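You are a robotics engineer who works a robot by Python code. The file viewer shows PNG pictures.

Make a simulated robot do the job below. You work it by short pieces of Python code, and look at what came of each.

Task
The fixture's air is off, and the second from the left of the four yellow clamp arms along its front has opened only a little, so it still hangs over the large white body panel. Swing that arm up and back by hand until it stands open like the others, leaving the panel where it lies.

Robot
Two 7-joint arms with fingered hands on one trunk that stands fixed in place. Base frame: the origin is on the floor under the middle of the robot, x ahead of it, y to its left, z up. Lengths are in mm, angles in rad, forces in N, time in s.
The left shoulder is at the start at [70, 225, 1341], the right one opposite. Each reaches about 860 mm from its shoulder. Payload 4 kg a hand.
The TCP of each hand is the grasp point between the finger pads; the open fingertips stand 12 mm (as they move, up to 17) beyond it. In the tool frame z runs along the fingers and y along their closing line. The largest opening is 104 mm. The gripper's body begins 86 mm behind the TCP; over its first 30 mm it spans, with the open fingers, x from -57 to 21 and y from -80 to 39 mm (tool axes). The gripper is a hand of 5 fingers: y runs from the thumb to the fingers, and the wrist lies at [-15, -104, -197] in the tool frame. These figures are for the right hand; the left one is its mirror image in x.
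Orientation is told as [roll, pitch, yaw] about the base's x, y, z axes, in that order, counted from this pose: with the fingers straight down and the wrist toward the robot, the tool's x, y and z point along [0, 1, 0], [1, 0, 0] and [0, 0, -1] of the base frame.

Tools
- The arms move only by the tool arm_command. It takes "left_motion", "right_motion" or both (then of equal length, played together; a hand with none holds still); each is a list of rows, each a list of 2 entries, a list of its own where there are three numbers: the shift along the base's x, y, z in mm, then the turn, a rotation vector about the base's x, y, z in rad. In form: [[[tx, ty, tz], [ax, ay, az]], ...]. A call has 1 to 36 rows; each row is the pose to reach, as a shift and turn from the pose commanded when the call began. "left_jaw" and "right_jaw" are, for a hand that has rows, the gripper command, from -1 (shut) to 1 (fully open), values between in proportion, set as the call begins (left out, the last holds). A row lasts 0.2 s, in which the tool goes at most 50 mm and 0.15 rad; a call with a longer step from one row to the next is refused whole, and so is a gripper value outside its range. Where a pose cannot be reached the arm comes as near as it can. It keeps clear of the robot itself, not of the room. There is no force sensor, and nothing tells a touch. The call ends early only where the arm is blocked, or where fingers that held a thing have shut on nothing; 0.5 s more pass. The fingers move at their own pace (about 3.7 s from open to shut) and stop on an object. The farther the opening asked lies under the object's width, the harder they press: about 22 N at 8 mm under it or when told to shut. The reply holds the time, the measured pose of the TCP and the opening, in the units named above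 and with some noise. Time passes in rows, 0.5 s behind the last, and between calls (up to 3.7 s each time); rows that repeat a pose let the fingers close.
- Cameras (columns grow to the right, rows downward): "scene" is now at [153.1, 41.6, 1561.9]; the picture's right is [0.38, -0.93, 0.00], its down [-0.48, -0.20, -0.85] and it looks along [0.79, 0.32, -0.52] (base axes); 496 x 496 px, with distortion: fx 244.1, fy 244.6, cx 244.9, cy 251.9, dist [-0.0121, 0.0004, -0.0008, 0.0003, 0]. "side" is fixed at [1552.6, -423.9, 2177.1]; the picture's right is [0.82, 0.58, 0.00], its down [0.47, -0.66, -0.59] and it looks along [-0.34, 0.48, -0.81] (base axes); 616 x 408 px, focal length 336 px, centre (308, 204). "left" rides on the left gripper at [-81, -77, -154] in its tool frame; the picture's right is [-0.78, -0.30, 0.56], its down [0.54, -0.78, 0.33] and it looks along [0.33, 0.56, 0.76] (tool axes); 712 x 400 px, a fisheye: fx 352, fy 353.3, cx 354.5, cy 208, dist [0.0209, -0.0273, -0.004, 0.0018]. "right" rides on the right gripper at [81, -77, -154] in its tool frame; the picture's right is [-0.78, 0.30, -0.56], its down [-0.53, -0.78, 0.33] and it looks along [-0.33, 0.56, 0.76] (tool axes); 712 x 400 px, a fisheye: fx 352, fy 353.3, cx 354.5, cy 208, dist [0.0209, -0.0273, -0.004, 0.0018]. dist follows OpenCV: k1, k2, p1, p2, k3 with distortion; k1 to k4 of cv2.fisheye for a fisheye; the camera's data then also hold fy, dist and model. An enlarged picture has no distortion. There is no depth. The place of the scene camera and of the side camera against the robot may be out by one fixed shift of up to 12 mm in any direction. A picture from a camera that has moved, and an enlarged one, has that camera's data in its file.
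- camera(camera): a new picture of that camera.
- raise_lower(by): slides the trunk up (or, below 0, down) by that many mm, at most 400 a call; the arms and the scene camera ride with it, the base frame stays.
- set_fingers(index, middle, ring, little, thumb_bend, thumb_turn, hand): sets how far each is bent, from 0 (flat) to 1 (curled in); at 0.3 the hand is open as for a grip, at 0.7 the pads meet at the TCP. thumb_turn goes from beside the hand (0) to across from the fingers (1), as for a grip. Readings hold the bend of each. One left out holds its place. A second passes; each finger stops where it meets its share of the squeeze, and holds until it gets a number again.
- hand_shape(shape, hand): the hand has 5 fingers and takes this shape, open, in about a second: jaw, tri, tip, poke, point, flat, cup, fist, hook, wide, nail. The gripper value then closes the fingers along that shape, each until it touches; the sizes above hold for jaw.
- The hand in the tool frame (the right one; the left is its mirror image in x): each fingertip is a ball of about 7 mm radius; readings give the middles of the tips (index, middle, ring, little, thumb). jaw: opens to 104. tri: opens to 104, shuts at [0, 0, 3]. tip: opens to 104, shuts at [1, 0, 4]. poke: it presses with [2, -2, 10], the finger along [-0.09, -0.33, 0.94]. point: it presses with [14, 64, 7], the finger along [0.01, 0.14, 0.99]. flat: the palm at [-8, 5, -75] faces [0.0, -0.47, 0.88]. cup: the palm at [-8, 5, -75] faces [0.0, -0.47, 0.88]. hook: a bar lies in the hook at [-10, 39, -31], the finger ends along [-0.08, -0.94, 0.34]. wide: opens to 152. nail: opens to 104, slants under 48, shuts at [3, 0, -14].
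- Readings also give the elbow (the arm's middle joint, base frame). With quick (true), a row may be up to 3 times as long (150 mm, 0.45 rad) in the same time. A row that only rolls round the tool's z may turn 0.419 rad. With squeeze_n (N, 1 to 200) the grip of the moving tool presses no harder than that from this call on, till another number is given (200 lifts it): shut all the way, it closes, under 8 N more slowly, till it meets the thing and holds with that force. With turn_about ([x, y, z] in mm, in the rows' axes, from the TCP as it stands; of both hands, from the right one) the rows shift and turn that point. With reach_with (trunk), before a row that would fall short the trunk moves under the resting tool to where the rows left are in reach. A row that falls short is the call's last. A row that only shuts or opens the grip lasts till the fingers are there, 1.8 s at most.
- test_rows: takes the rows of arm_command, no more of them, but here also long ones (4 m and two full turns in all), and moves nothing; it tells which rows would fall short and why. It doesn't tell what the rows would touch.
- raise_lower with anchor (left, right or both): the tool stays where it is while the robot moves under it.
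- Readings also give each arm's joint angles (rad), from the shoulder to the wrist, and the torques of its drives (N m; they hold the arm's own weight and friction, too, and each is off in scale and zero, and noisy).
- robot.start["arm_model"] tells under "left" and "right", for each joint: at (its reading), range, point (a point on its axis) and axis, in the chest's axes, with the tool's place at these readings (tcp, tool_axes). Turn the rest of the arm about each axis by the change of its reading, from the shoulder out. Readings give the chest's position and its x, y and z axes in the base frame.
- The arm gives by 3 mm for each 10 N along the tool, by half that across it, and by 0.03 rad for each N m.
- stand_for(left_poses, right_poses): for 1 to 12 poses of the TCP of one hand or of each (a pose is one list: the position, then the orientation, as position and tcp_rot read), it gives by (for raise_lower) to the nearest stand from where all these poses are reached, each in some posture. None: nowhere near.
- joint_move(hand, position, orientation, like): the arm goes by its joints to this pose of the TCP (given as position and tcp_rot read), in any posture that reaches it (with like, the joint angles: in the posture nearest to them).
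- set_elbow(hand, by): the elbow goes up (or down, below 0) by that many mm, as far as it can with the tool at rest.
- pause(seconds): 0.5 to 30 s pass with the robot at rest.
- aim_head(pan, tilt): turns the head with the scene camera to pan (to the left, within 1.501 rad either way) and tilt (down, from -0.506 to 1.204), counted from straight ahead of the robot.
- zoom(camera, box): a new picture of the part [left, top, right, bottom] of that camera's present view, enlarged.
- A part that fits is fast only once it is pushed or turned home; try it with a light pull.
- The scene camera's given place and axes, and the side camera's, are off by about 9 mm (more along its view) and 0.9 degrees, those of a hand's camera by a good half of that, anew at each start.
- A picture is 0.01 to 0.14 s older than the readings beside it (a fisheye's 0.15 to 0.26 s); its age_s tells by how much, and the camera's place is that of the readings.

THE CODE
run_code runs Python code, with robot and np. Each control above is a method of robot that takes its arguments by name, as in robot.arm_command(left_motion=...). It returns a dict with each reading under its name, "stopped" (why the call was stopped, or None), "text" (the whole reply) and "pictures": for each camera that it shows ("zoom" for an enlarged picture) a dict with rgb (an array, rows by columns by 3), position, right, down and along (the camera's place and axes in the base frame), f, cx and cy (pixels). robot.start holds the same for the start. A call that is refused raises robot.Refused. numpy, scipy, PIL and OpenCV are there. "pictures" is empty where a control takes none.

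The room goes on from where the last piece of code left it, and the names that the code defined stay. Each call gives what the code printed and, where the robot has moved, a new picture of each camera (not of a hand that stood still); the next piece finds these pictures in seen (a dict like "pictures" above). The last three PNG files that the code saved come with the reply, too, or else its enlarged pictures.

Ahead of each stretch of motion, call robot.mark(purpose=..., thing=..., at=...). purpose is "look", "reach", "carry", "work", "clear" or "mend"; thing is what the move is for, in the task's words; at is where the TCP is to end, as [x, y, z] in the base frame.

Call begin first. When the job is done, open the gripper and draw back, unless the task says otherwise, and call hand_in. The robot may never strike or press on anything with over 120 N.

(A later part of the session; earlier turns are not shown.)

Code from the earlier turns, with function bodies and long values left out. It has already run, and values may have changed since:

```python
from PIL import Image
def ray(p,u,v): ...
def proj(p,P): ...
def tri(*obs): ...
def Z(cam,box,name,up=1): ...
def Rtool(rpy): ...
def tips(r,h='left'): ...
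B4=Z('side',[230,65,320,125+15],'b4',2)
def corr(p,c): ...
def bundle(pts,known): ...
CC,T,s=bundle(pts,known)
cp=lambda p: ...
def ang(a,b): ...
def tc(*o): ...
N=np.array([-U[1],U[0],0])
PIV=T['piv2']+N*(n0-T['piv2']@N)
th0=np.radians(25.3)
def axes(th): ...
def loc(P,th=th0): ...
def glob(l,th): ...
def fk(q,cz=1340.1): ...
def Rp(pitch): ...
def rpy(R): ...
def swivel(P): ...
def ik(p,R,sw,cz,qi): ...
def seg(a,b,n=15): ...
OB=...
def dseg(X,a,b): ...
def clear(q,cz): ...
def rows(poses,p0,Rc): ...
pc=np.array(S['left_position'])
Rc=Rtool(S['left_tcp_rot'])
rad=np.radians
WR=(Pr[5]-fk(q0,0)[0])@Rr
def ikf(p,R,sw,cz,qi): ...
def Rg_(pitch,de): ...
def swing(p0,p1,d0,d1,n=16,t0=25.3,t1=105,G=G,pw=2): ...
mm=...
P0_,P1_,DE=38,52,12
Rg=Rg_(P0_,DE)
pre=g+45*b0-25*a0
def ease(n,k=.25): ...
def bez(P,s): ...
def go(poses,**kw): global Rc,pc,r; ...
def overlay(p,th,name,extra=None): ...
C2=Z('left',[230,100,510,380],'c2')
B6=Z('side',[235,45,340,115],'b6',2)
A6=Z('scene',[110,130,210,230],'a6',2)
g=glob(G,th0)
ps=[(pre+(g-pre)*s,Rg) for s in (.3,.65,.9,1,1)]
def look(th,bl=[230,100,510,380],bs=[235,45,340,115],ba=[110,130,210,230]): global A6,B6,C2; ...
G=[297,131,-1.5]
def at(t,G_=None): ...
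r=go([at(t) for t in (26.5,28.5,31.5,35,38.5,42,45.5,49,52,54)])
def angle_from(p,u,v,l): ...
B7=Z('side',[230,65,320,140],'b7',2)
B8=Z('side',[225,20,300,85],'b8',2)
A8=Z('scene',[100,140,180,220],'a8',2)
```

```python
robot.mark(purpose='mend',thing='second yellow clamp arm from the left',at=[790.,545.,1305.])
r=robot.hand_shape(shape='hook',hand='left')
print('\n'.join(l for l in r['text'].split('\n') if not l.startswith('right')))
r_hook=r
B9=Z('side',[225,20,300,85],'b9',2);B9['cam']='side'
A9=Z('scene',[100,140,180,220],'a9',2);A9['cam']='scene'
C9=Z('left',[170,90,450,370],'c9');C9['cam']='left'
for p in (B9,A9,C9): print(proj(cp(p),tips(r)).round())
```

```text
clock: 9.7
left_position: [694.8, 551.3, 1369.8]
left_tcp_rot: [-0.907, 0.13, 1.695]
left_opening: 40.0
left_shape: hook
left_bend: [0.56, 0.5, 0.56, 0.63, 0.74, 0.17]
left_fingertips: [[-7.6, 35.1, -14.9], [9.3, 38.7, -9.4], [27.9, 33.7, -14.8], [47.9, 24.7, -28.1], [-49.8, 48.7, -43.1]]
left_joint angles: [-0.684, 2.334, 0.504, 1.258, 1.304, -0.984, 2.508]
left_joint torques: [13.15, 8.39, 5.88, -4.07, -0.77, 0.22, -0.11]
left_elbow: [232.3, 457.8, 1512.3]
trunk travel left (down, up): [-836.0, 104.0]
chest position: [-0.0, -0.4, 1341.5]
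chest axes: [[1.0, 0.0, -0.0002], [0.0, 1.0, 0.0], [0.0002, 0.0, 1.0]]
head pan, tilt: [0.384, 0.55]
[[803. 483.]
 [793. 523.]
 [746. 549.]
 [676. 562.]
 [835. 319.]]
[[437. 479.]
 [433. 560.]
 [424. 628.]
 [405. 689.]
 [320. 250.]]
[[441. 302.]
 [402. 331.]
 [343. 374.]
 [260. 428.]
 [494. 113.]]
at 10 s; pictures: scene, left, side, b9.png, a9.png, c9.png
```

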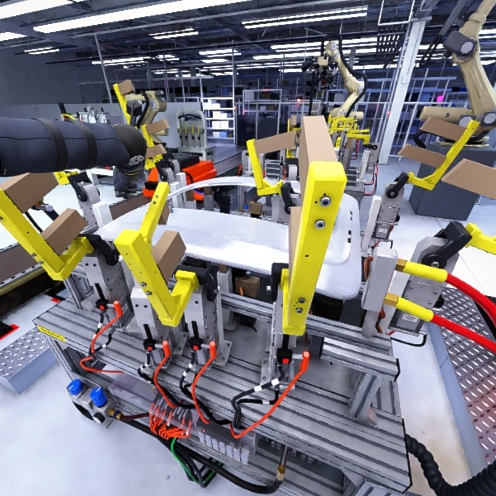

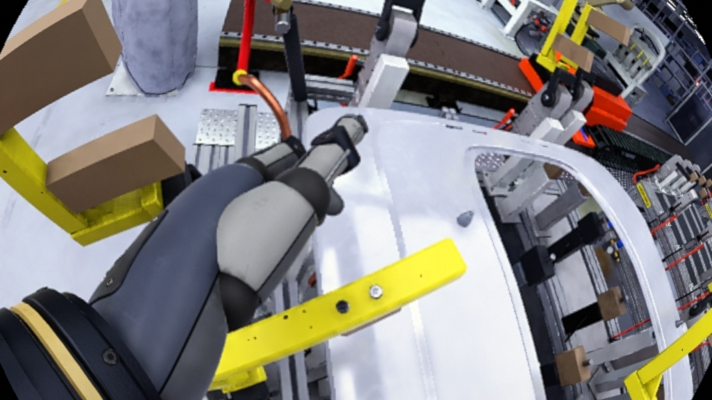

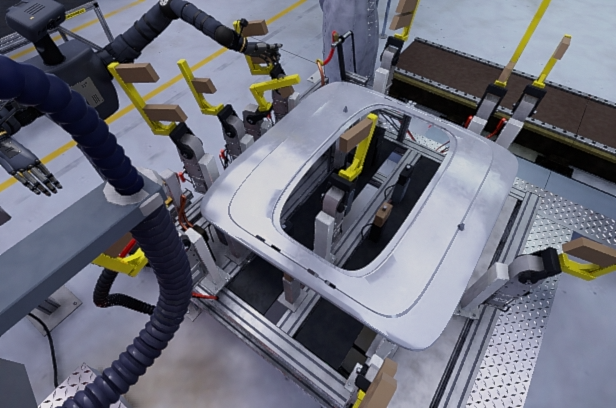

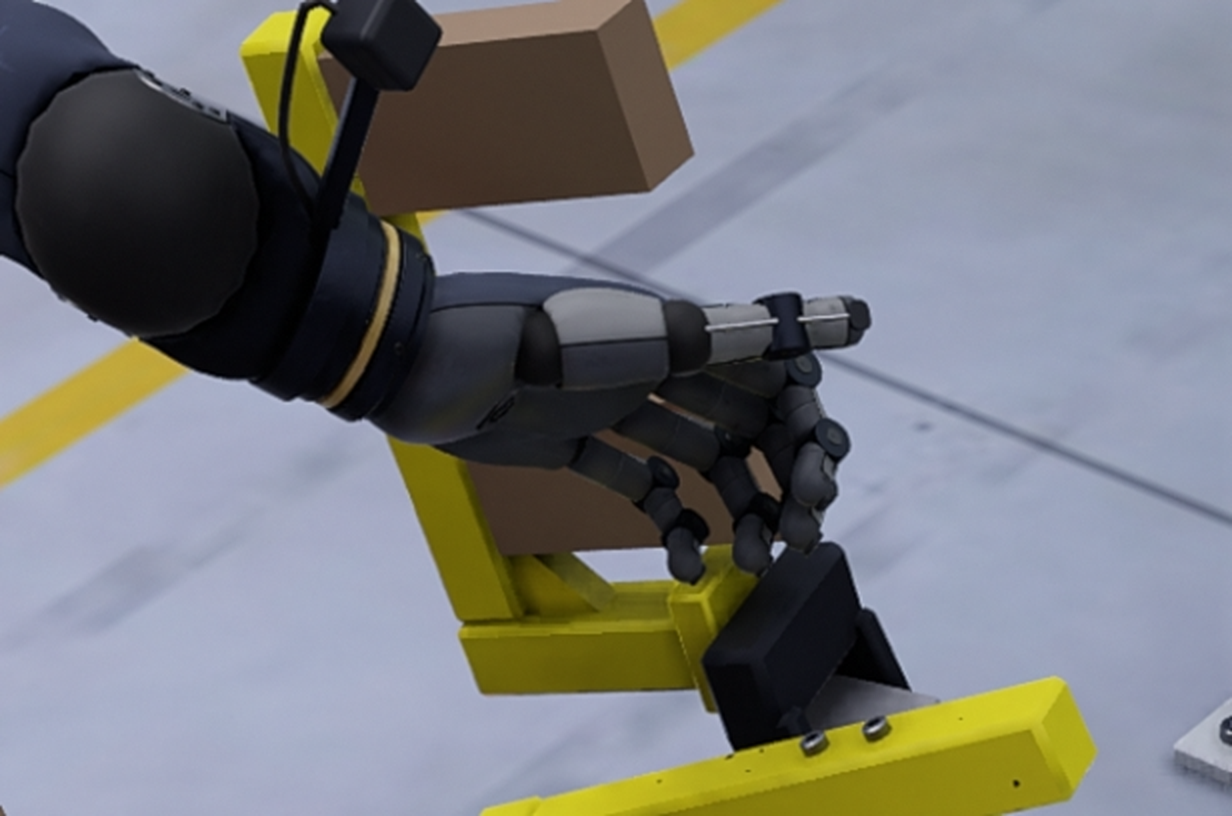

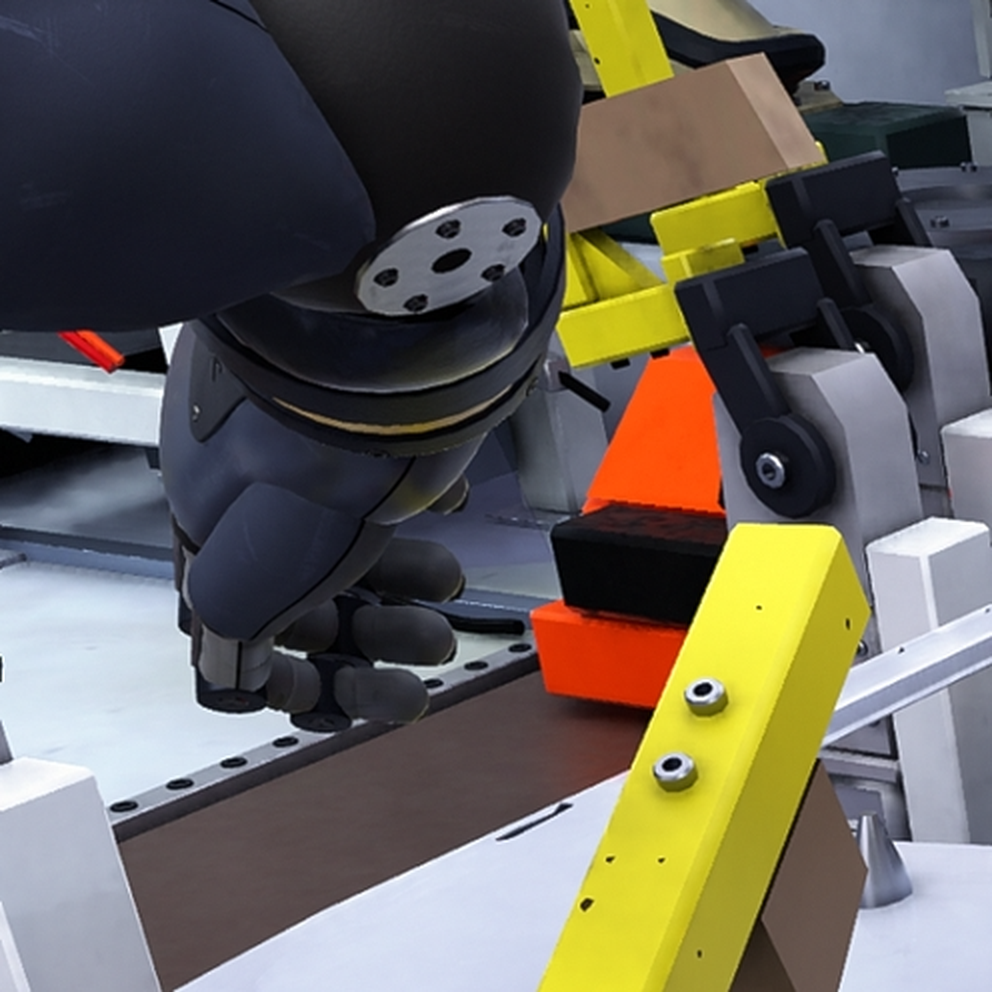

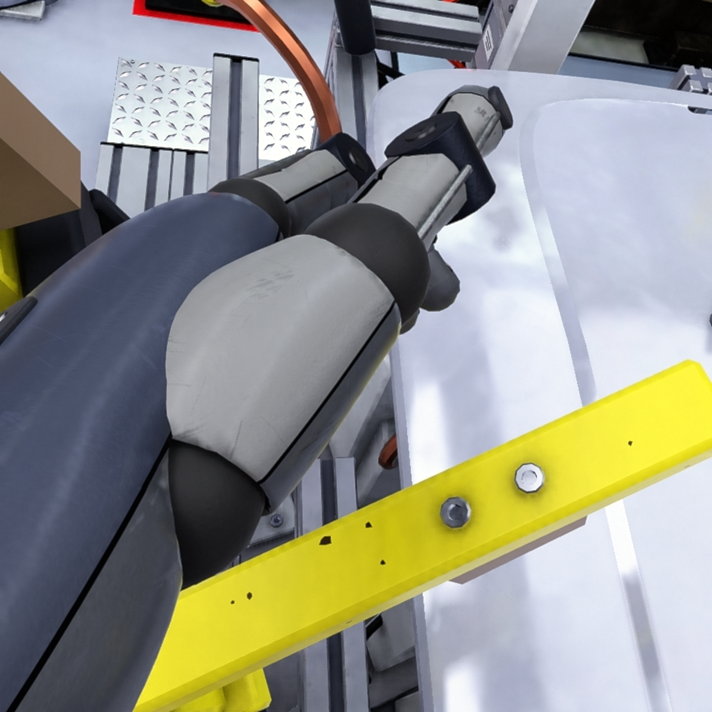

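```python
ph=np.array(r_hook['left_position']);Rh=Rtool(r_hook['left_tcp_rot'])
def onx(p,u,v,x):
    o,d=ray(cp(p),u,v);o=(o-ph)@Rh;d=d@Rh;return (o+d*(x-o[0])/d[0]).round(1)
print('idx PIP disc',((tc((B9,803,368),(C9,352,160))[0]-ph)@Rh).round(1))
print('idx DIP disc',onx(B9,832,438,-17))
print('lit PIP',((tc((B9,657,480),(A9,231,680))[0]-ph)@Rh).round(1),'DIP',((tc((B9,686,530),(A9,325,693))[0]-ph)@Rh).round(1),'MCP',((tc((B9,570,450),(A9,235,600))[0]-ph)@Rh).round(1))
print('ring DIP',((tc((B9,756,517),(A9,345,628))[0]-ph)@Rh).round(1))
print('pad top corners',[loc(P).round(1) for P in [ (lambda o,d:o+d*((PIV-o)@N-14)/(d@N))(*ray(cp(B4),u,v)) for u,v in [(764,236),(651,259),(874,206),(500,290),(470,360)]]])
HT=np.array(r_hook['left_fingertips']);HC=(HT[1]+HT[2])/2
def hook(t,pit,de,l=(298,107,0)):
    R=Rg_(pit,de);return glob(l,rad(t))-R@HC,R
for d0,d1 in [(30,45),(30,55),(35,50),(40,60)]:
  for p0,p1 in [(35,25),(35,15),(38,5),(35,-10),(35,-30)]:
    ps=[hook(25.3,p0,d0,(298,100,28)),hook(25.3,p0,d0,(298,100,0))]+[hook(25.3+79.7*s,p0+(p1-p0)*s,d0+(d1-d0)*s) for s in np.linspace(0,1,17)]
    print(d0,d1,p0,p1,robot.test_rows(left_motion=rows(ps,pc,Rc))['text'].split('\n')[0][:200])
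```

```text
idx PIP disc [-12.3  66.4 -44. ]
idx DIP disc [-17.   50.3 -19.8]
lit PIP [ 52.9  48.7 -53.5] DIP [ 49.8  40.7 -34.7] MCP [ 48.9  22.  -78.3]
ring DIP [ 29.5  49.8 -21.5]
pad top corners [array([272. , 113.8, -14. ]), array([217.5, 115. , -14. ]), array([324.6, 115.7, -14. ]), array([141.4, 116.6, -14. ]), array([108.6,  89. , -14. ])]
30 45 35 25 every row is in reach
30 45 35 15 every row is in reach
30 45 38 5 left hand would fall short: row 19 (row 19: joint 4 at its end (1 is at the shoulder); short by 20.0 mm and 0.017 rad; the last pose is in reach with the trunk moved by -100.0 mm; with reach_with the 
30 45 35 -10 left hand would fall short: row 19 (row 19: joint 4 at its end (1 is at the shoulder); short by 20.0 mm and 0.035 rad; the last pose is in reach with the trunk moved by 50.0 mm; with reach_with the ro
30 45 35 -30 every row is in reach
30 55 35 25 every row is in reach
30 55 35 15 every row is in reach
30 55 38 5 every row is in reach
30 55 35 -10 every row is in reach
30 55 35 -30 every row is in reach
35 50 35 25 every row is in reach
35 50 35 15 every row is in reach
35 50 38 5 left hand would fall short: row 1 (row 1: joint 1 at its end (1 is at the shoulder); short by 5.0 mm and 0.017 rad; another posture of the arm reaches the last pose; with reach_with the robot looks fo
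35 50 35 -10 every row is in reach
35 50 35 -30 every row is in reach
40 60 35 25 every row is in reach
40 60 35 15 every row is in reach
40 60 38 5 left hand would fall short: row 1 (row 1: joint 1 at its end (1 is at the shoulder); short by 6.0 mm and 0.017 rad; another posture of the arm reaches the last pose; with reach_with the robot looks fo
40 60 35 -10 every row is in reach
40 60 35 -30 every row is in reach
at 10 s; pictures: scene, side
```

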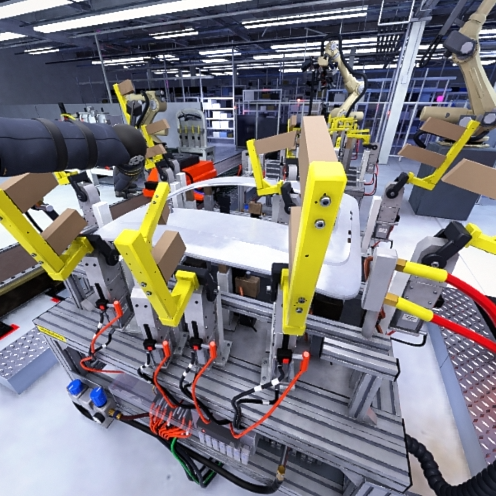

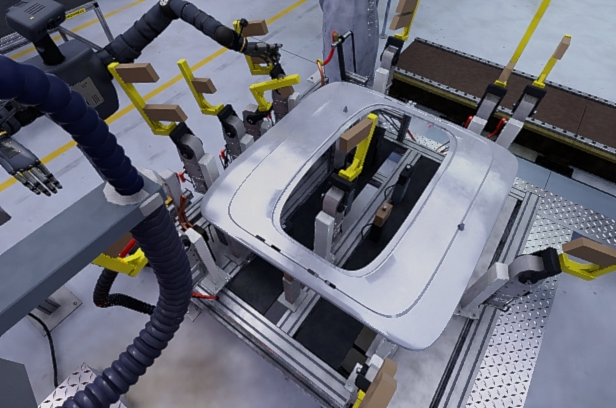

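```python
def chain(P,rr): return [(q,rr) for a,b in zip(P[:-1],P[1:]) for q in seg(a,b,6)]
HM={'mid':chain([(6,30,-68),(8,65,-40),(9,55,-17)],9),'midtip':chain([(9,55,-17),HT[1]],7.5),
    'ring':chain([(28,27,-70),(29,62,-44),(29.5,50,-21.5)],9),'ringtip':chain([(29.5,50,-21.5),HT[2]],7.5),
    'palm':[(np.array([x,5,-75])+s*np.array([0,.88,.47])-10*np.array([0,-.47,.88]),11) for x in np.linspace(-14,48,7) for s in np.linspace(-70,15,9)],
    'wrist':[(np.array([15,-50,-130]),40),(np.array([15,-104,-197]),45)],
    'thumb':chain([(-30,-35,-100),(-48,0,-72),(-50,49,-43)],13),'cam':[(np.array([-81,-77,-154]),25)]}
def dbox(l,lo,hi):
    q=np.maximum(np.array(lo)-l,l-np.array(hi));return np.linalg.norm(np.maximum(q,0))+min(q.max(),0)
def hclear(p,R,t):
    o={}
    for k,v in HM.items():
        o[k]=round(min(min(dbox(loc(p+R@q,rad(t)),[75,115.5,-15.5],[325,146.5,15]),dbox(loc(p+R@q,rad(t)),[217,65,-14],[272,116,14]))-rr for q,rr in v))
    for k in '13': o['arm'+k]=round(min(np.linalg.norm(OB[k]-(p+R@q),axis=1).min()-rr-20 for v in HM.values() for q,rr in v))
    return o
for pit,de in [(35,35),(35,42),(33,45),(32,50)]:
    for l in [(298,101,31),(298,101,0),(298,106.5,0),(298,106.5,-3)]: print(pit,de,l,hclear(*hook(25.4,pit,de,l),25.4))
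    p,R=hook(25.4,pit,de,(298,106.5,0));print(loc(p+HT@R.T).round(1)[1:3])
    print(robot.test_rows(left_motion=rows([hook(25.4,pit,de,(290,150,31)),hook(25.4,pit,de,(298,101,31)),hook(25.4,pit,de,(298,101,0))],pc,Rc))['text'].split('\n')[0])
for p1,d1 in [(0,55),(-10,55),(-20,50),(-20,55),(10,55)]:
    p,R=hook(105,p1,d1);print(p1,d1,hclear(p,R,105),loc(p+HT@R.T,rad(105)).round(1)[1:3].tolist(),(p+R@WR).round())
    for sw in (-30,-10,10,30):
        q,e=ikf(p,R,rad(sw),1340,np.array([1.5,2.3,-1.3,2.4,1,-.5,2.8]));print('   ',sw,round(e,1),q.round(2),mm(q),fk(q)[2][3].round())
```

```text
35 35 (298, 101, 31) {'mid': 29, 'midtip': 14, 'ring': 29, 'ringtip': 15, 'palm': 22, 'wrist': 44, 'thumb': 30, 'cam': 136, 'arm1': 107, 'arm3': 184}
35 35 (298, 101, 0) {'mid': 4, 'midtip': 6, 'ring': 2, 'ringtip': 8, 'palm': -5, 'wrist': 43, 'thumb': 11, 'cam': 136, 'arm1': 138, 'arm3': 164}
35 35 (298, 106.5, 0) {'mid': 2, 'midtip': 0, 'ring': 2, 'ringtip': 3, 'palm': -2, 'wrist': 49, 'thumb': 14, 'cam': 142, 'arm1': 137, 'arm3': 165}
35 35 (298, 106.5, -3) {'mid': 0, 'midtip': 0, 'ring': -1, 'ringtip': 3, 'palm': -4, 'wrist': 49, 'thumb': 13, 'cam': 142, 'arm1': 140, 'arm3': 163}
[[307.7 108.5   0.5]
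 [287.9 105.6  -0.5]]
every row is in reach
35 42 (298, 101, 31) {'mid': 29, 'midtip': 13, 'ring': 29, 'ringtip': 15, 'palm': 31, 'wrist': 48, 'thumb': 33, 'cam': 138, 'arm1': 80, 'arm3': 204}
35 42 (298, 101, 0) {'mid': 8, 'midtip': 6, 'ring': 8, 'ringtip': 8, 'palm': 2, 'wrist': 43, 'thumb': 12, 'cam': 136, 'arm1': 110, 'arm3': 183}
35 42 (298, 106.5, 0) {'mid': 3, 'midtip': 0, 'ring': 7, 'ringtip': 3, 'palm': 4, 'wrist': 48, 'thumb': 15, 'cam': 142, 'arm1': 110, 'arm3': 183}
35 42 (298, 106.5, -3) {'mid': 2, 'midtip': 0, 'ring': 5, 'ringtip': 3, 'palm': 1, 'wrist': 48, 'thumb': 14, 'cam': 142, 'arm1': 112, 'arm3': 181}
[[307.7 108.4   0.1]
 [287.9 105.6  -0.1]]
every row is in reach
33 45 (298, 101, 31) {'mid': 28, 'midtip': 13, 'ring': 29, 'ringtip': 15, 'palm': 34, 'wrist': 48, 'thumb': 34, 'cam': 139, 'arm1': 68, 'arm3': 209}
33 45 (298, 101, 0) {'mid': 8, 'midtip': 5, 'ring': 10, 'ringtip': 9, 'palm': 5, 'wrist': 40, 'thumb': 12, 'cam': 135, 'arm1': 98, 'arm3': 186}
33 45 (298, 106.5, 0) {'mid': 3, 'midtip': 0, 'ring': 8, 'ringtip': 3, 'palm': 7, 'wrist': 45, 'thumb': 15, 'cam': 141, 'arm1': 97, 'arm3': 186}
33 45 (298, 106.5, -3) {'mid': 2, 'midtip': 0, 'ring': 7, 'ringtip': 3, 'palm': 4, 'wrist': 45, 'thumb': 14, 'cam': 141, 'arm1': 100, 'arm3': 184}
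[[307.7 108.8  -0.1]
 [288.  105.3   0.1]]
left hand would fall short: row 2 (row 2: joint 1, 5 at its end (1 is at the shoulder); short by 5.0 mm and 0.0 rad; another posture of the arm reaches the last pose; with reach_with the robot looks for a place from which the rows are in reach)
32 50 (298, 101, 31) {'mid': 28, 'midtip': 12, 'ring': 29, 'ringtip': 16, 'palm': 40, 'wrist': 51, 'thumb': 37, 'cam': 141, 'arm1': 50, 'arm3': 223}
32 50 (298, 101, 0) {'mid': 9, 'midtip': 5, 'ring': 10, 'ringtip': 9, 'palm': 10, 'wrist': 38, 'thumb': 13, 'cam': 134, 'arm1': 79, 'arm3': 199}
32 50 (298, 106.5, 0) {'mid': 4, 'midtip': 0, 'ring': 10, 'ringtip': 3, 'palm': 11, 'wrist': 44, 'thumb': 15, 'cam': 140, 'arm1': 78, 'arm3': 200}
32 50 (298, 106.5, -3) {'mid': 3, 'midtip': 0, 'ring': 9, 'ringtip': 3, 'palm': 8, 'wrist': 43, 'thumb': 14, 'cam': 140, 'arm1': 81, 'arm3': 197}
[[307.6 109.   -0.5]
 [288.  105.1   0.5]]
left hand would fall short: row 2, 3 (row 2: joint 1, 5 at its end (1 is at the shoulder); short by 19.0 mm and 0.0 rad; another posture of the arm reaches the last pose; with reach_with the robot looks for a place from which the rows are in reach)
0 55 {'mid': 14, 'midtip': 7, 'ring': 2, 'ringtip': -5, 'palm': 20, 'wrist': 59, 'thumb': 35, 'cam': 133, 'arm1': 140, 'arm3': 110} [[306.1, 101.1, -0.8], [289.9, 112.9, 0.8]] [ 162.  468. 1336.]
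    -30 0.0 [ 2.23  2.42 -1.82  2.43  1.39 -0.5   1.58] 0.08 [-113.  456. 1192.]
    -10 0.0 [ 1.8   2.37 -1.68  2.43  1.23 -0.17  1.84] 0.08 [-145.  469. 1287.]
    10 0.0 [ 1.36  2.36 -1.51  2.43  1.9   0.18  1.28] 0.08 [-144.  471. 1389.]
    30 0.0 [ 0.92  2.41 -1.35  2.43  1.75  0.51  1.53] 0.08 [-111.  460. 1484.]
-10 55 {'mid': 12, 'midtip': 5, 'ring': 4, 'ringtip': -3, 'palm': 20, 'wrist': 63, 'thumb': 33, 'cam': 132, 'arm1': 141, 'arm3': 109} [[307.0, 102.6, -0.8], [289.0, 111.4, 0.8]] [ 165.  468. 1298.]
    -30 0.0 [ 2.27  2.5  -1.97  2.42  1.5  -0.28  1.28] 0.07 [-117.  437. 1171.]
    -10 0.0 [ 1.88  2.39 -1.86  2.42 -1.39 -0.05  4.27] -1.26 [-144.  464. 1265.]
    10 0.0 [ 1.44  2.32 -1.7   2.42  1.65  0.38  1.33] 0.1 [-138.  479. 1365.]
    30 0.0 [ 0.97  2.31 -1.5   2.42  1.7   0.72  1.39] 0.1 [-101.  481. 1459.]
-20 50 {'mid': 9, 'midtip': 4, 'ring': 5, 'ringtip': -2, 'palm': 17, 'wrist': 64, 'thumb': 26, 'cam': 133, 'arm1': 142, 'arm3': 109} [[307.6, 104.2, -0.5], [288.4, 109.8, 0.5]] [ 175.  451. 1258.]
    -30 0.0 [ 2.31  2.55 -2.15  2.43  0.79 -0.04  1.78] 0.02 [-116.  422. 1153.]
    -10 0.0 [ 1.97  2.38 -2.08  2.43 -1.44 -0.31  4.11] -1.11 [-135.  464. 1244.]
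    10 0.0 [ 1.54  2.25 -1.91  2.43 -1.43 -0.64  4.21] -1.21 [-122.  493. 1340.]
    30 0.0 [ 1.02  2.19 -1.64  2.43 -1.38 -0.97  4.29] -1.29 [ -78.  505. 1430.]
-20 55 {'mid': 11, 'midtip': 4, 'ring': 6, 'ringtip': -2, 'palm': 20, 'wrist': 64, 'thumb': 27, 'cam': 133, 'arm1': 141, 'arm3': 109} [[307.6, 104.2, -0.8], [288.4, 109.8, 0.8]] [ 174.  471. 1260.]
    -30 0.0 [ 2.31  2.54 -2.11  2.37 -0.76  0.14  3.36] -0.36 [-115.  426. 1156.]
    -10 0.0 [ 1.96  2.38 -2.04  2.37  1.22  0.26  1.48] 0.15 [-136.  464. 1246.]
    10 0.0 [ 1.53  2.26 -1.88  2.37  1.49  0.59  1.31] 0.15 [-125.  490. 1342.]
    30 0.0 [ 1.03  2.2  -1.63  2.37  1.61  0.92  1.3 ] 0.15 [ -84.  502. 1432.]
10 55 {'mid': 15, 'midtip': 8, 'ring': 0, 'ringtip': -6, 'palm': 20, 'wrist': 57, 'thumb': 37, 'cam': 136, 'arm1': 139, 'arm3': 109} [[304.9, 99.8, -0.8], [291.1, 114.2, 0.8]] [ 166.  469. 1374.]
    -30 0.0 [ 2.19  2.33 -1.68  2.42  1.43 -0.71  1.73] 0.09 [-101.  478. 1216.]
    -10 0.0 [ 1.72  2.32 -1.49  2.42  1.46 -0.38  1.81] 0.09 [-138.  479. 1310.]
    10 0.0 [ 1.27  2.38 -1.32  2.42  1.11 -0.05  2.26] 0.09 [-143.  467. 1411.]
    30 0.0 [ 0.87  2.48 -1.2   2.42  1.69  0.29  1.79] 0.09 [-115.  443. 1505.]
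at 10 s; pictures: scene, side
```

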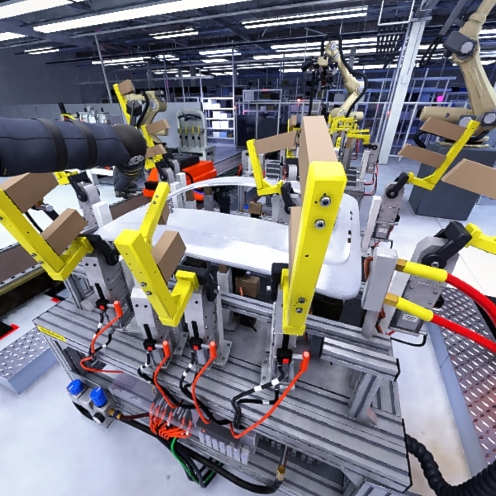

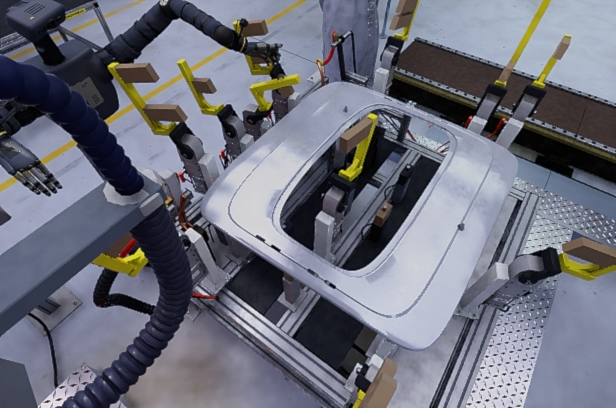

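```python
r=robot.set_fingers(index=0.1,little=0.1,hand='left')
print('\n'.join(l for l in r['text'].split('\n') if not l.startswith('right')))
pc=np.mean([r['left_position'],r_hook['left_position']],0);Rc=Rtool(r['left_tcp_rot'])
HT2=np.array(r['left_fingertips'])
l0=loc(pc+Rc@HC);print(l0)
ent=[]
for s in (.08,.22,.4,.58,.75,.9,1):
    l=l0+(np.array([298,102,30])-l0)*s;l[2]+=3*np.sin(np.pi*s)
    ent.append(hook(25.4,38.6+(34-38.6)*s,12+30*s,l))
ent+=[hook(25.4,34,42,l) for l in [(298,100,20),(298,100,8),(298,101,-1)]]
for p,R in ent: print(hclear(p,R,25.4),loc(p+HT2@R.T).round()[[0,3]].tolist())
def hk(t,l=(298,106.5,-1)):
    s=(t-25.4)/79.6;return hook(t,34-26*s,42+10*s,l)
sw_=[hk(t) for t in np.linspace(26,107,20)]
for t in (35,50,65,80,95,105): print(t,hclear(*hk(t),t))
print(robot.test_rows(left_motion=rows(ent+sw_,pc,Rc))['text'])
B9=Z('side',[225,20,300,85],'b9',2)
```

```text
clock: 11.0
left_position: [694.8, 551.3, 1369.9]
left_tcp_rot: [-0.907, 0.13, 1.695]
left_opening: 38.6
left_shape: fingers
left_bend: [0.42, 0.53, 0.57, 0.5, 0.77, 0.13]
left_fingertips: [[-7.9, 47.9, -7.9], [10.2, 36.6, -10.3], [27.3, 31.7, -16.0], [48.3, 37.8, -22.7], [-48.7, 47.4, -42.1]]
left_joint angles: [-0.684, 2.334, 0.504, 1.258, 1.304, -0.984, 2.508]
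left_joint torques: [13.13, 8.32, 6.04, -4.15, -0.77, 0.21, -0.12]
left_elbow: [232.3, 457.8, 1512.3]
trunk travel left (down, up): [-836.0, 104.0]
chest position: [-0.1, -0.4, 1341.5]
chest axes: [[1.0, 0.0, -0.0002], [0.0, 1.0, 0.0], [0.0002, 0.0, 1.0]]
head pan, tilt: [0.384, 0.55]
[228.323 208.027  36.875]
{'mid': 62, 'midtip': 52, 'ring': 56, 'ringtip': 48, 'palm': 91, 'wrist': 136, 'thumb': 102, 'cam': 222, 'arm1': 140, 'arm3': 136} [[260.0, 206.0, 47.0], [203.0, 196.0, 41.0]]
{'mid': 50, 'midtip': 39, 'ring': 44, 'ringtip': 35, 'palm': 78, 'wrist': 124, 'thumb': 89, 'cam': 211, 'arm1': 140, 'arm3': 142} [[270.0, 190.0, 47.0], [213.0, 180.0, 42.0]]
{'mid': 37, 'midtip': 23, 'ring': 33, 'ringtip': 20, 'palm': 61, 'wrist': 107, 'thumb': 72, 'cam': 196, 'arm1': 131, 'arm3': 151} [[283.0, 171.0, 46.0], [225.0, 160.0, 43.0]]
{'mid': 31, 'midtip': 14, 'ring': 28, 'ringtip': 12, 'palm': 47, 'wrist': 89, 'thumb': 56, 'cam': 180, 'arm1': 122, 'arm3': 164} [[296.0, 152.0, 44.0], [238.0, 140.0, 42.0]]
{'mid': 28, 'midtip': 12, 'ring': 27, 'ringtip': 11, 'palm': 38, 'wrist': 72, 'thumb': 44, 'cam': 164, 'arm1': 103, 'arm3': 177} [[308.0, 133.0, 41.0], [251.0, 121.0, 41.0]]
{'mid': 26, 'midtip': 9, 'ring': 26, 'ringtip': 9, 'palm': 32, 'wrist': 57, 'thumb': 36, 'cam': 149, 'arm1': 88, 'arm3': 191} [[319.0, 117.0, 38.0], [262.0, 104.0, 40.0]]
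{'mid': 27, 'midtip': 12, 'ring': 28, 'ringtip': 14, 'palm': 30, 'wrist': 48, 'thumb': 33, 'cam': 139, 'arm1': 80, 'arm3': 201} [[326.0, 107.0, 36.0], [269.0, 93.0, 38.0]]
{'mid': 20, 'midtip': 7, 'ring': 20, 'ringtip': 10, 'palm': 20, 'wrist': 43, 'thumb': 24, 'cam': 136, 'arm1': 90, 'arm3': 194} [[326.0, 105.0, 26.0], [269.0, 91.0, 28.0]]
{'mid': 12, 'midtip': 6, 'ring': 12, 'ringtip': 9, 'palm': 9, 'wrist': 41, 'thumb': 15, 'cam': 135, 'arm1': 102, 'arm3': 185} [[326.0, 105.0, 14.0], [269.0, 91.0, 16.0]]
{'mid': 7, 'midtip': 5, 'ring': 7, 'ringtip': 9, 'palm': 1, 'wrist': 41, 'thumb': 11, 'cam': 136, 'arm1': 111, 'arm3': 179} [[326.0, 106.0, 5.0], [269.0, 92.0, 7.0]]
35 {'mid': 4, 'midtip': 1, 'ring': 6, 'ringtip': 2, 'palm': 6, 'wrist': 54, 'thumb': 16, 'cam': 141, 'arm1': 103, 'arm3': 170}
50 {'mid': 6, 'midtip': 3, 'ring': 5, 'ringtip': 0, 'palm': 10, 'wrist': 61, 'thumb': 20, 'cam': 136, 'arm1': 109, 'arm3': 162}
65 {'mid': 9, 'midtip': 5, 'ring': 4, 'ringtip': -2, 'palm': 14, 'wrist': 64, 'thumb': 26, 'cam': 133, 'arm1': 112, 'arm3': 134}
80 {'mid': 11, 'midtip': 6, 'ring': 3, 'ringtip': -3, 'palm': 15, 'wrist': 63, 'thumb': 32, 'cam': 132, 'arm1': 121, 'arm3': 113}
95 {'mid': 13, 'midtip': 8, 'ring': 1, 'ringtip': -5, 'palm': 15, 'wrist': 58, 'thumb': 34, 'cam': 133, 'arm1': 127, 'arm3': 114}
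105 {'mid': 14, 'midtip': 8, 'ring': 0, 'ringtip': -5, 'palm': 16, 'wrist': 56, 'thumb': 36, 'cam': 135, 'arm1': 141, 'arm3': 108}
every row is in reach
left fingertips at the last pose, as now bent (base frame): [[399.0, 468.0, 1351.0], [389.0, 460.0, 1334.0], [379.0, 458.0, 1317.0], [375.0, 467.0, 1297.0], [377.0, 489.0, 1394.0]]
at 11 s; pictures: scene, side, b9.png
```

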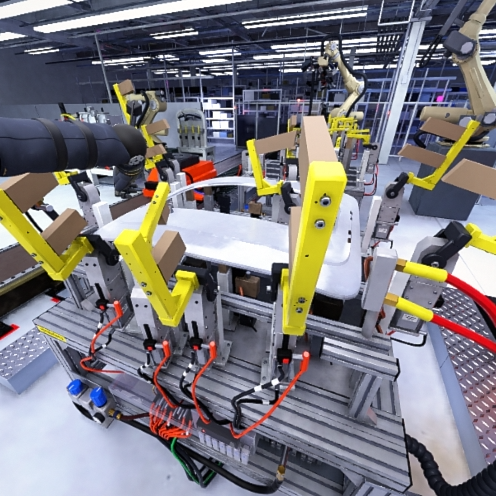

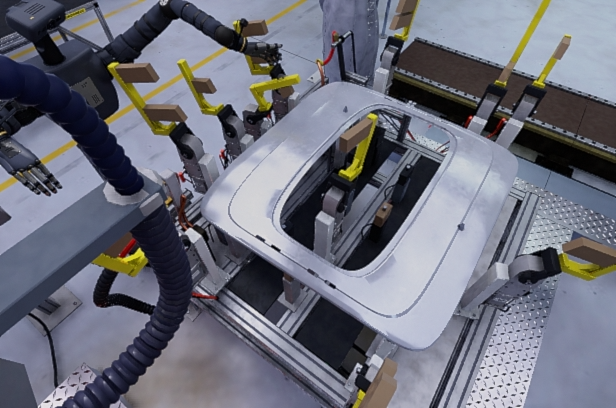

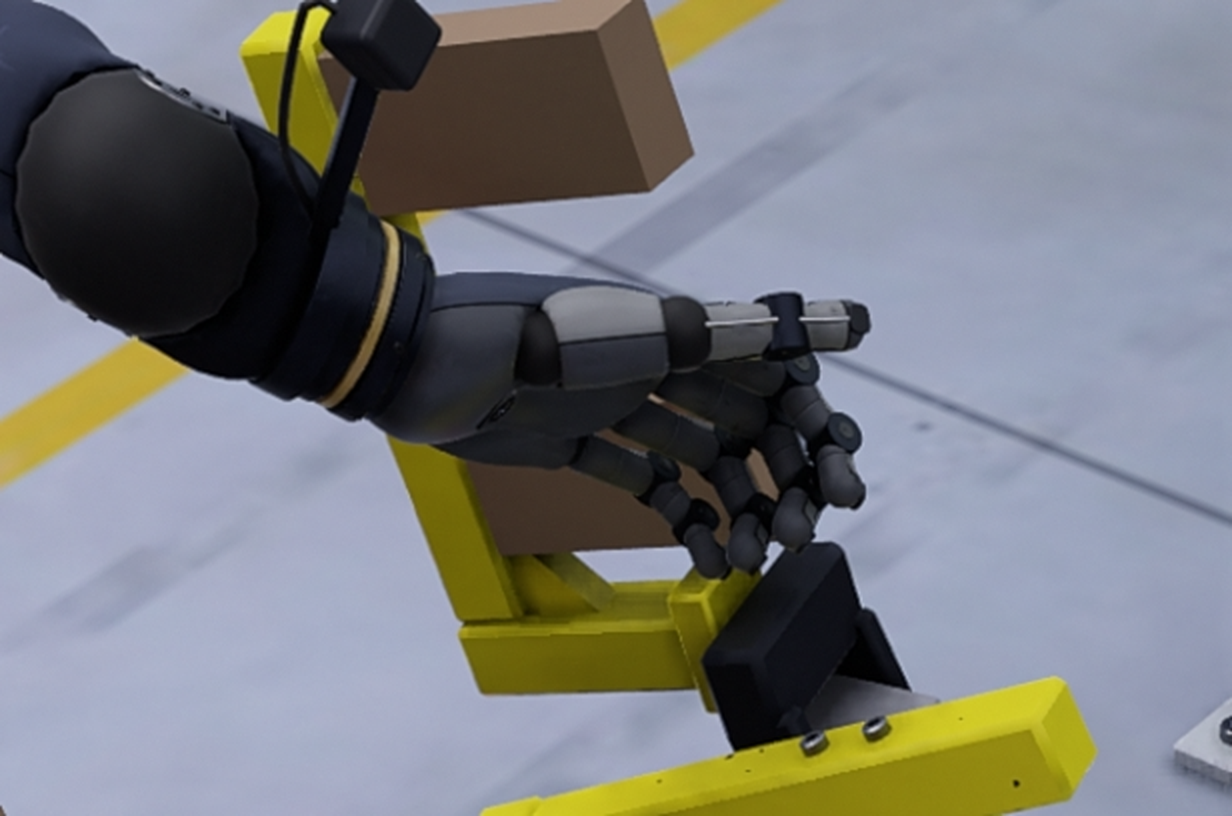

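```python
rr=robot.camera(camera='left');print(rr['text'])
B9=Z('side',[225,20,300,85],'b9',2)
A9=Z('scene',[100,140,180,220],'a9',2)
```

```text
taken
at 11 s; pictures: b9.png, a9.png
```

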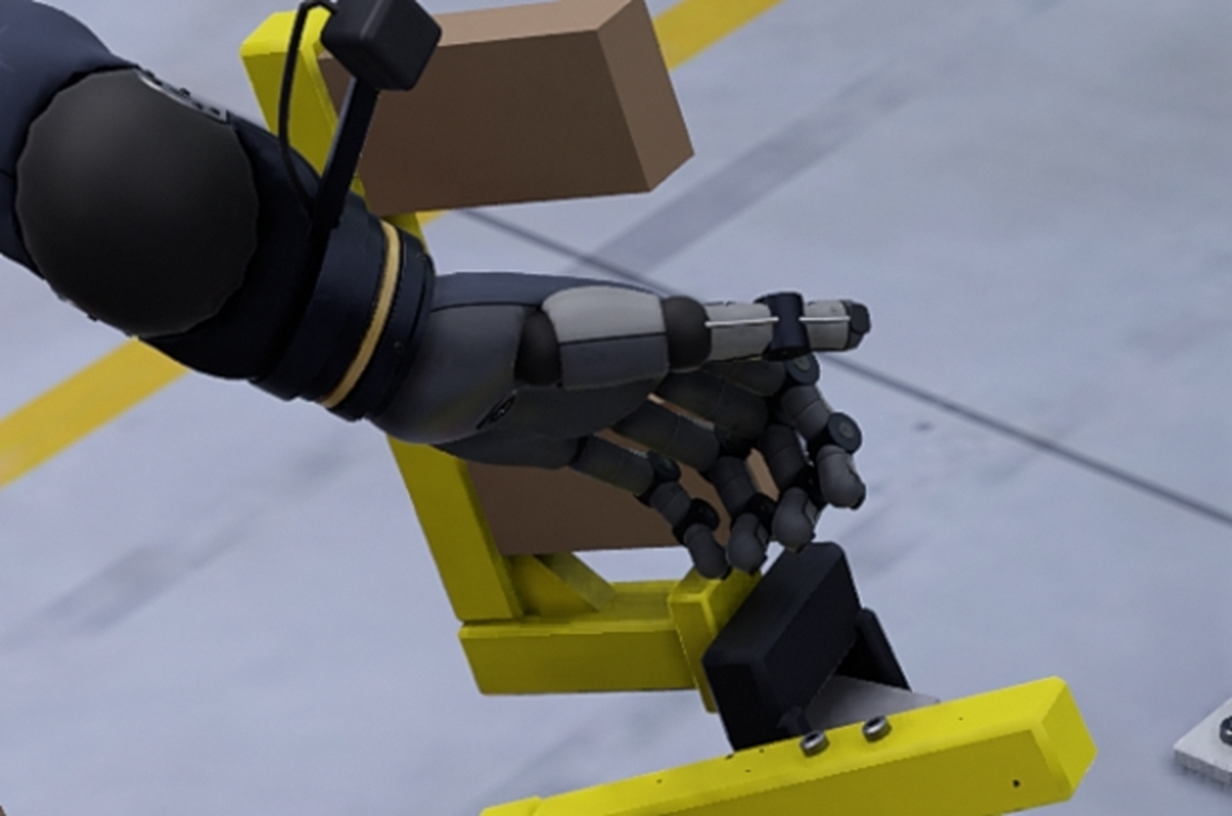

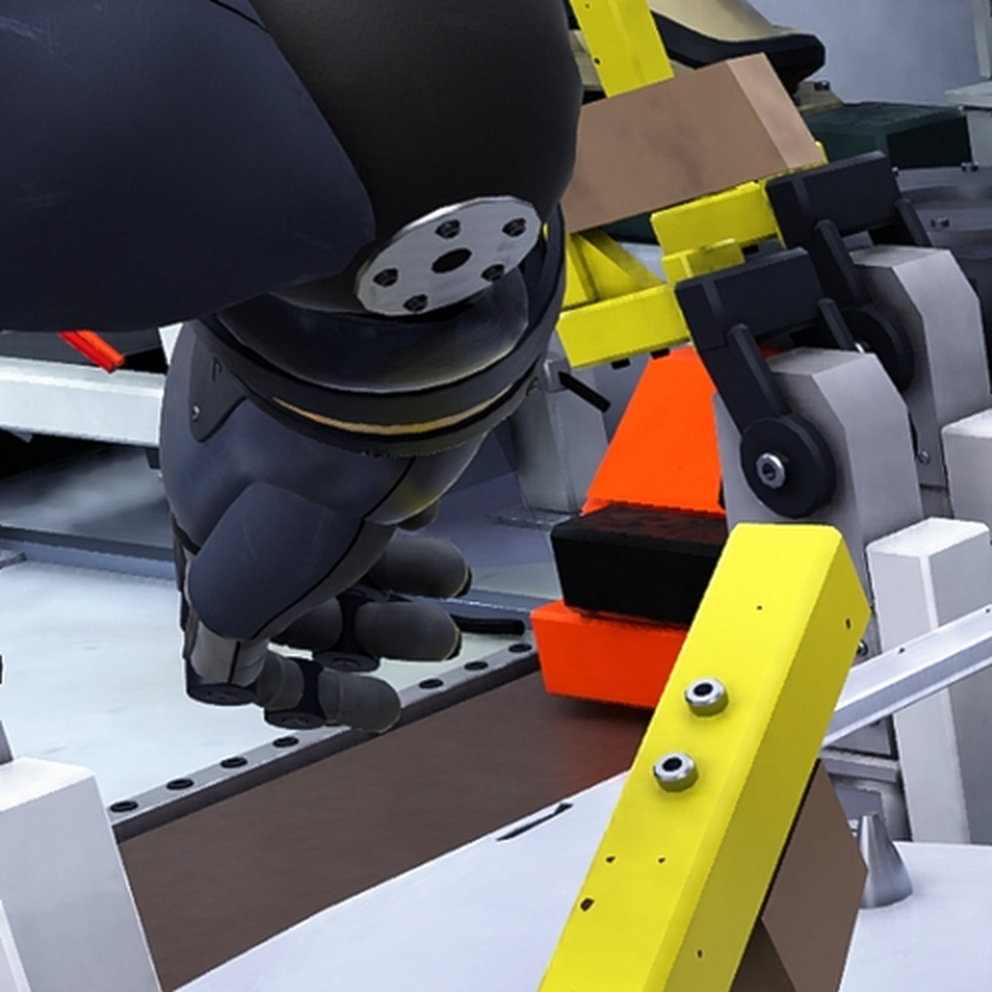

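```python
HC=(HT2[1]+HT2[2])/2;l0=loc(pc+Rc@HC)
ent=[]
for s in (.08,.22,.4,.58,.75,.9,1):
    l=l0+(np.array([298,101,30])-l0)*s;l[2]+=3*np.sin(np.pi*s)
    ent.append(hook(25.4,38.6+(34-38.6)*s,12+30*s,l))
print(robot.test_rows(left_motion=rows(ent,pc,Rc))['text'])
robot.mark(purpose='mend',thing='second yellow clamp arm from the left',at=[float(v) for v in hook(25.4,34,42,(298,101,-1))[0]])
r=go(ent)
print(loc(tips(r)).round(1))
look(th0)
```

```text
left hand would fall short: row 7 (row 7: joint 1 at its end (1 is at the shoulder); short by 6.0 mm and 0.035 rad; another posture of the arm reaches the last pose; with reach_with the robot looks for a place from which the rows are in reach)
left fingertips at the last pose, as now bent (base frame): [[798.0, 622.0, 1306.0], [783.0, 610.0, 1296.0], [767.0, 606.0, 1285.0], [753.0, 611.0, 1270.0], [793.0, 644.0, 1354.0]]
stopped None aim [ 784.86   574.903 1314.29 ] [-1.106  0.384  1.219]
clock: 13.6
left_position: [783.4, 574.3, 1315.1]
left_tcp_rot: [-1.105, 0.385, 1.218]
left_opening: 45.8
left_shape: fingers
left_bend: [0.15, 0.53, 0.58, 0.23, 0.77, 0.26]
left_fingertips: [[-8.6, 81.2, -9.7], [10.2, 36.6, -10.3], [27.3, 31.7, -16.0], [50.3, 61.9, -25.0], [-48.7, 47.4, -42.1]]
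left_joint angles: [-1.162, 2.412, 0.548, 0.511, 2.702, -0.572, 1.215]
left_joint torques: [16.52, 3.92, 3.28, -4.9, 0.1, 0.98, -0.07]
left_elbow: [308.2, 437.4, 1426.0]
left joints allow a turn about the tool's z of: [0.349, 0.0]
trunk travel left (down, up): [-836.0, 104.0]
chest position: [-0.0, -0.7, 1340.1]
chest axes: [[1.0, 0.0001, -0.0002], [-0.0001, 1.0, 0.0005], [0.0002, -0.0005, 1.0]]
head pan, tilt: [0.384, 0.55]
[[337.7  87.5  62.4]
 [306.  104.   29.7]
 [287.5 101.8  29.9]
 [274.6  78.4  58.4]
 [348.4 148.1  59. ]]
at 14 s; pictures: scene, left, side, c2.png, b6.png, a6.png
```

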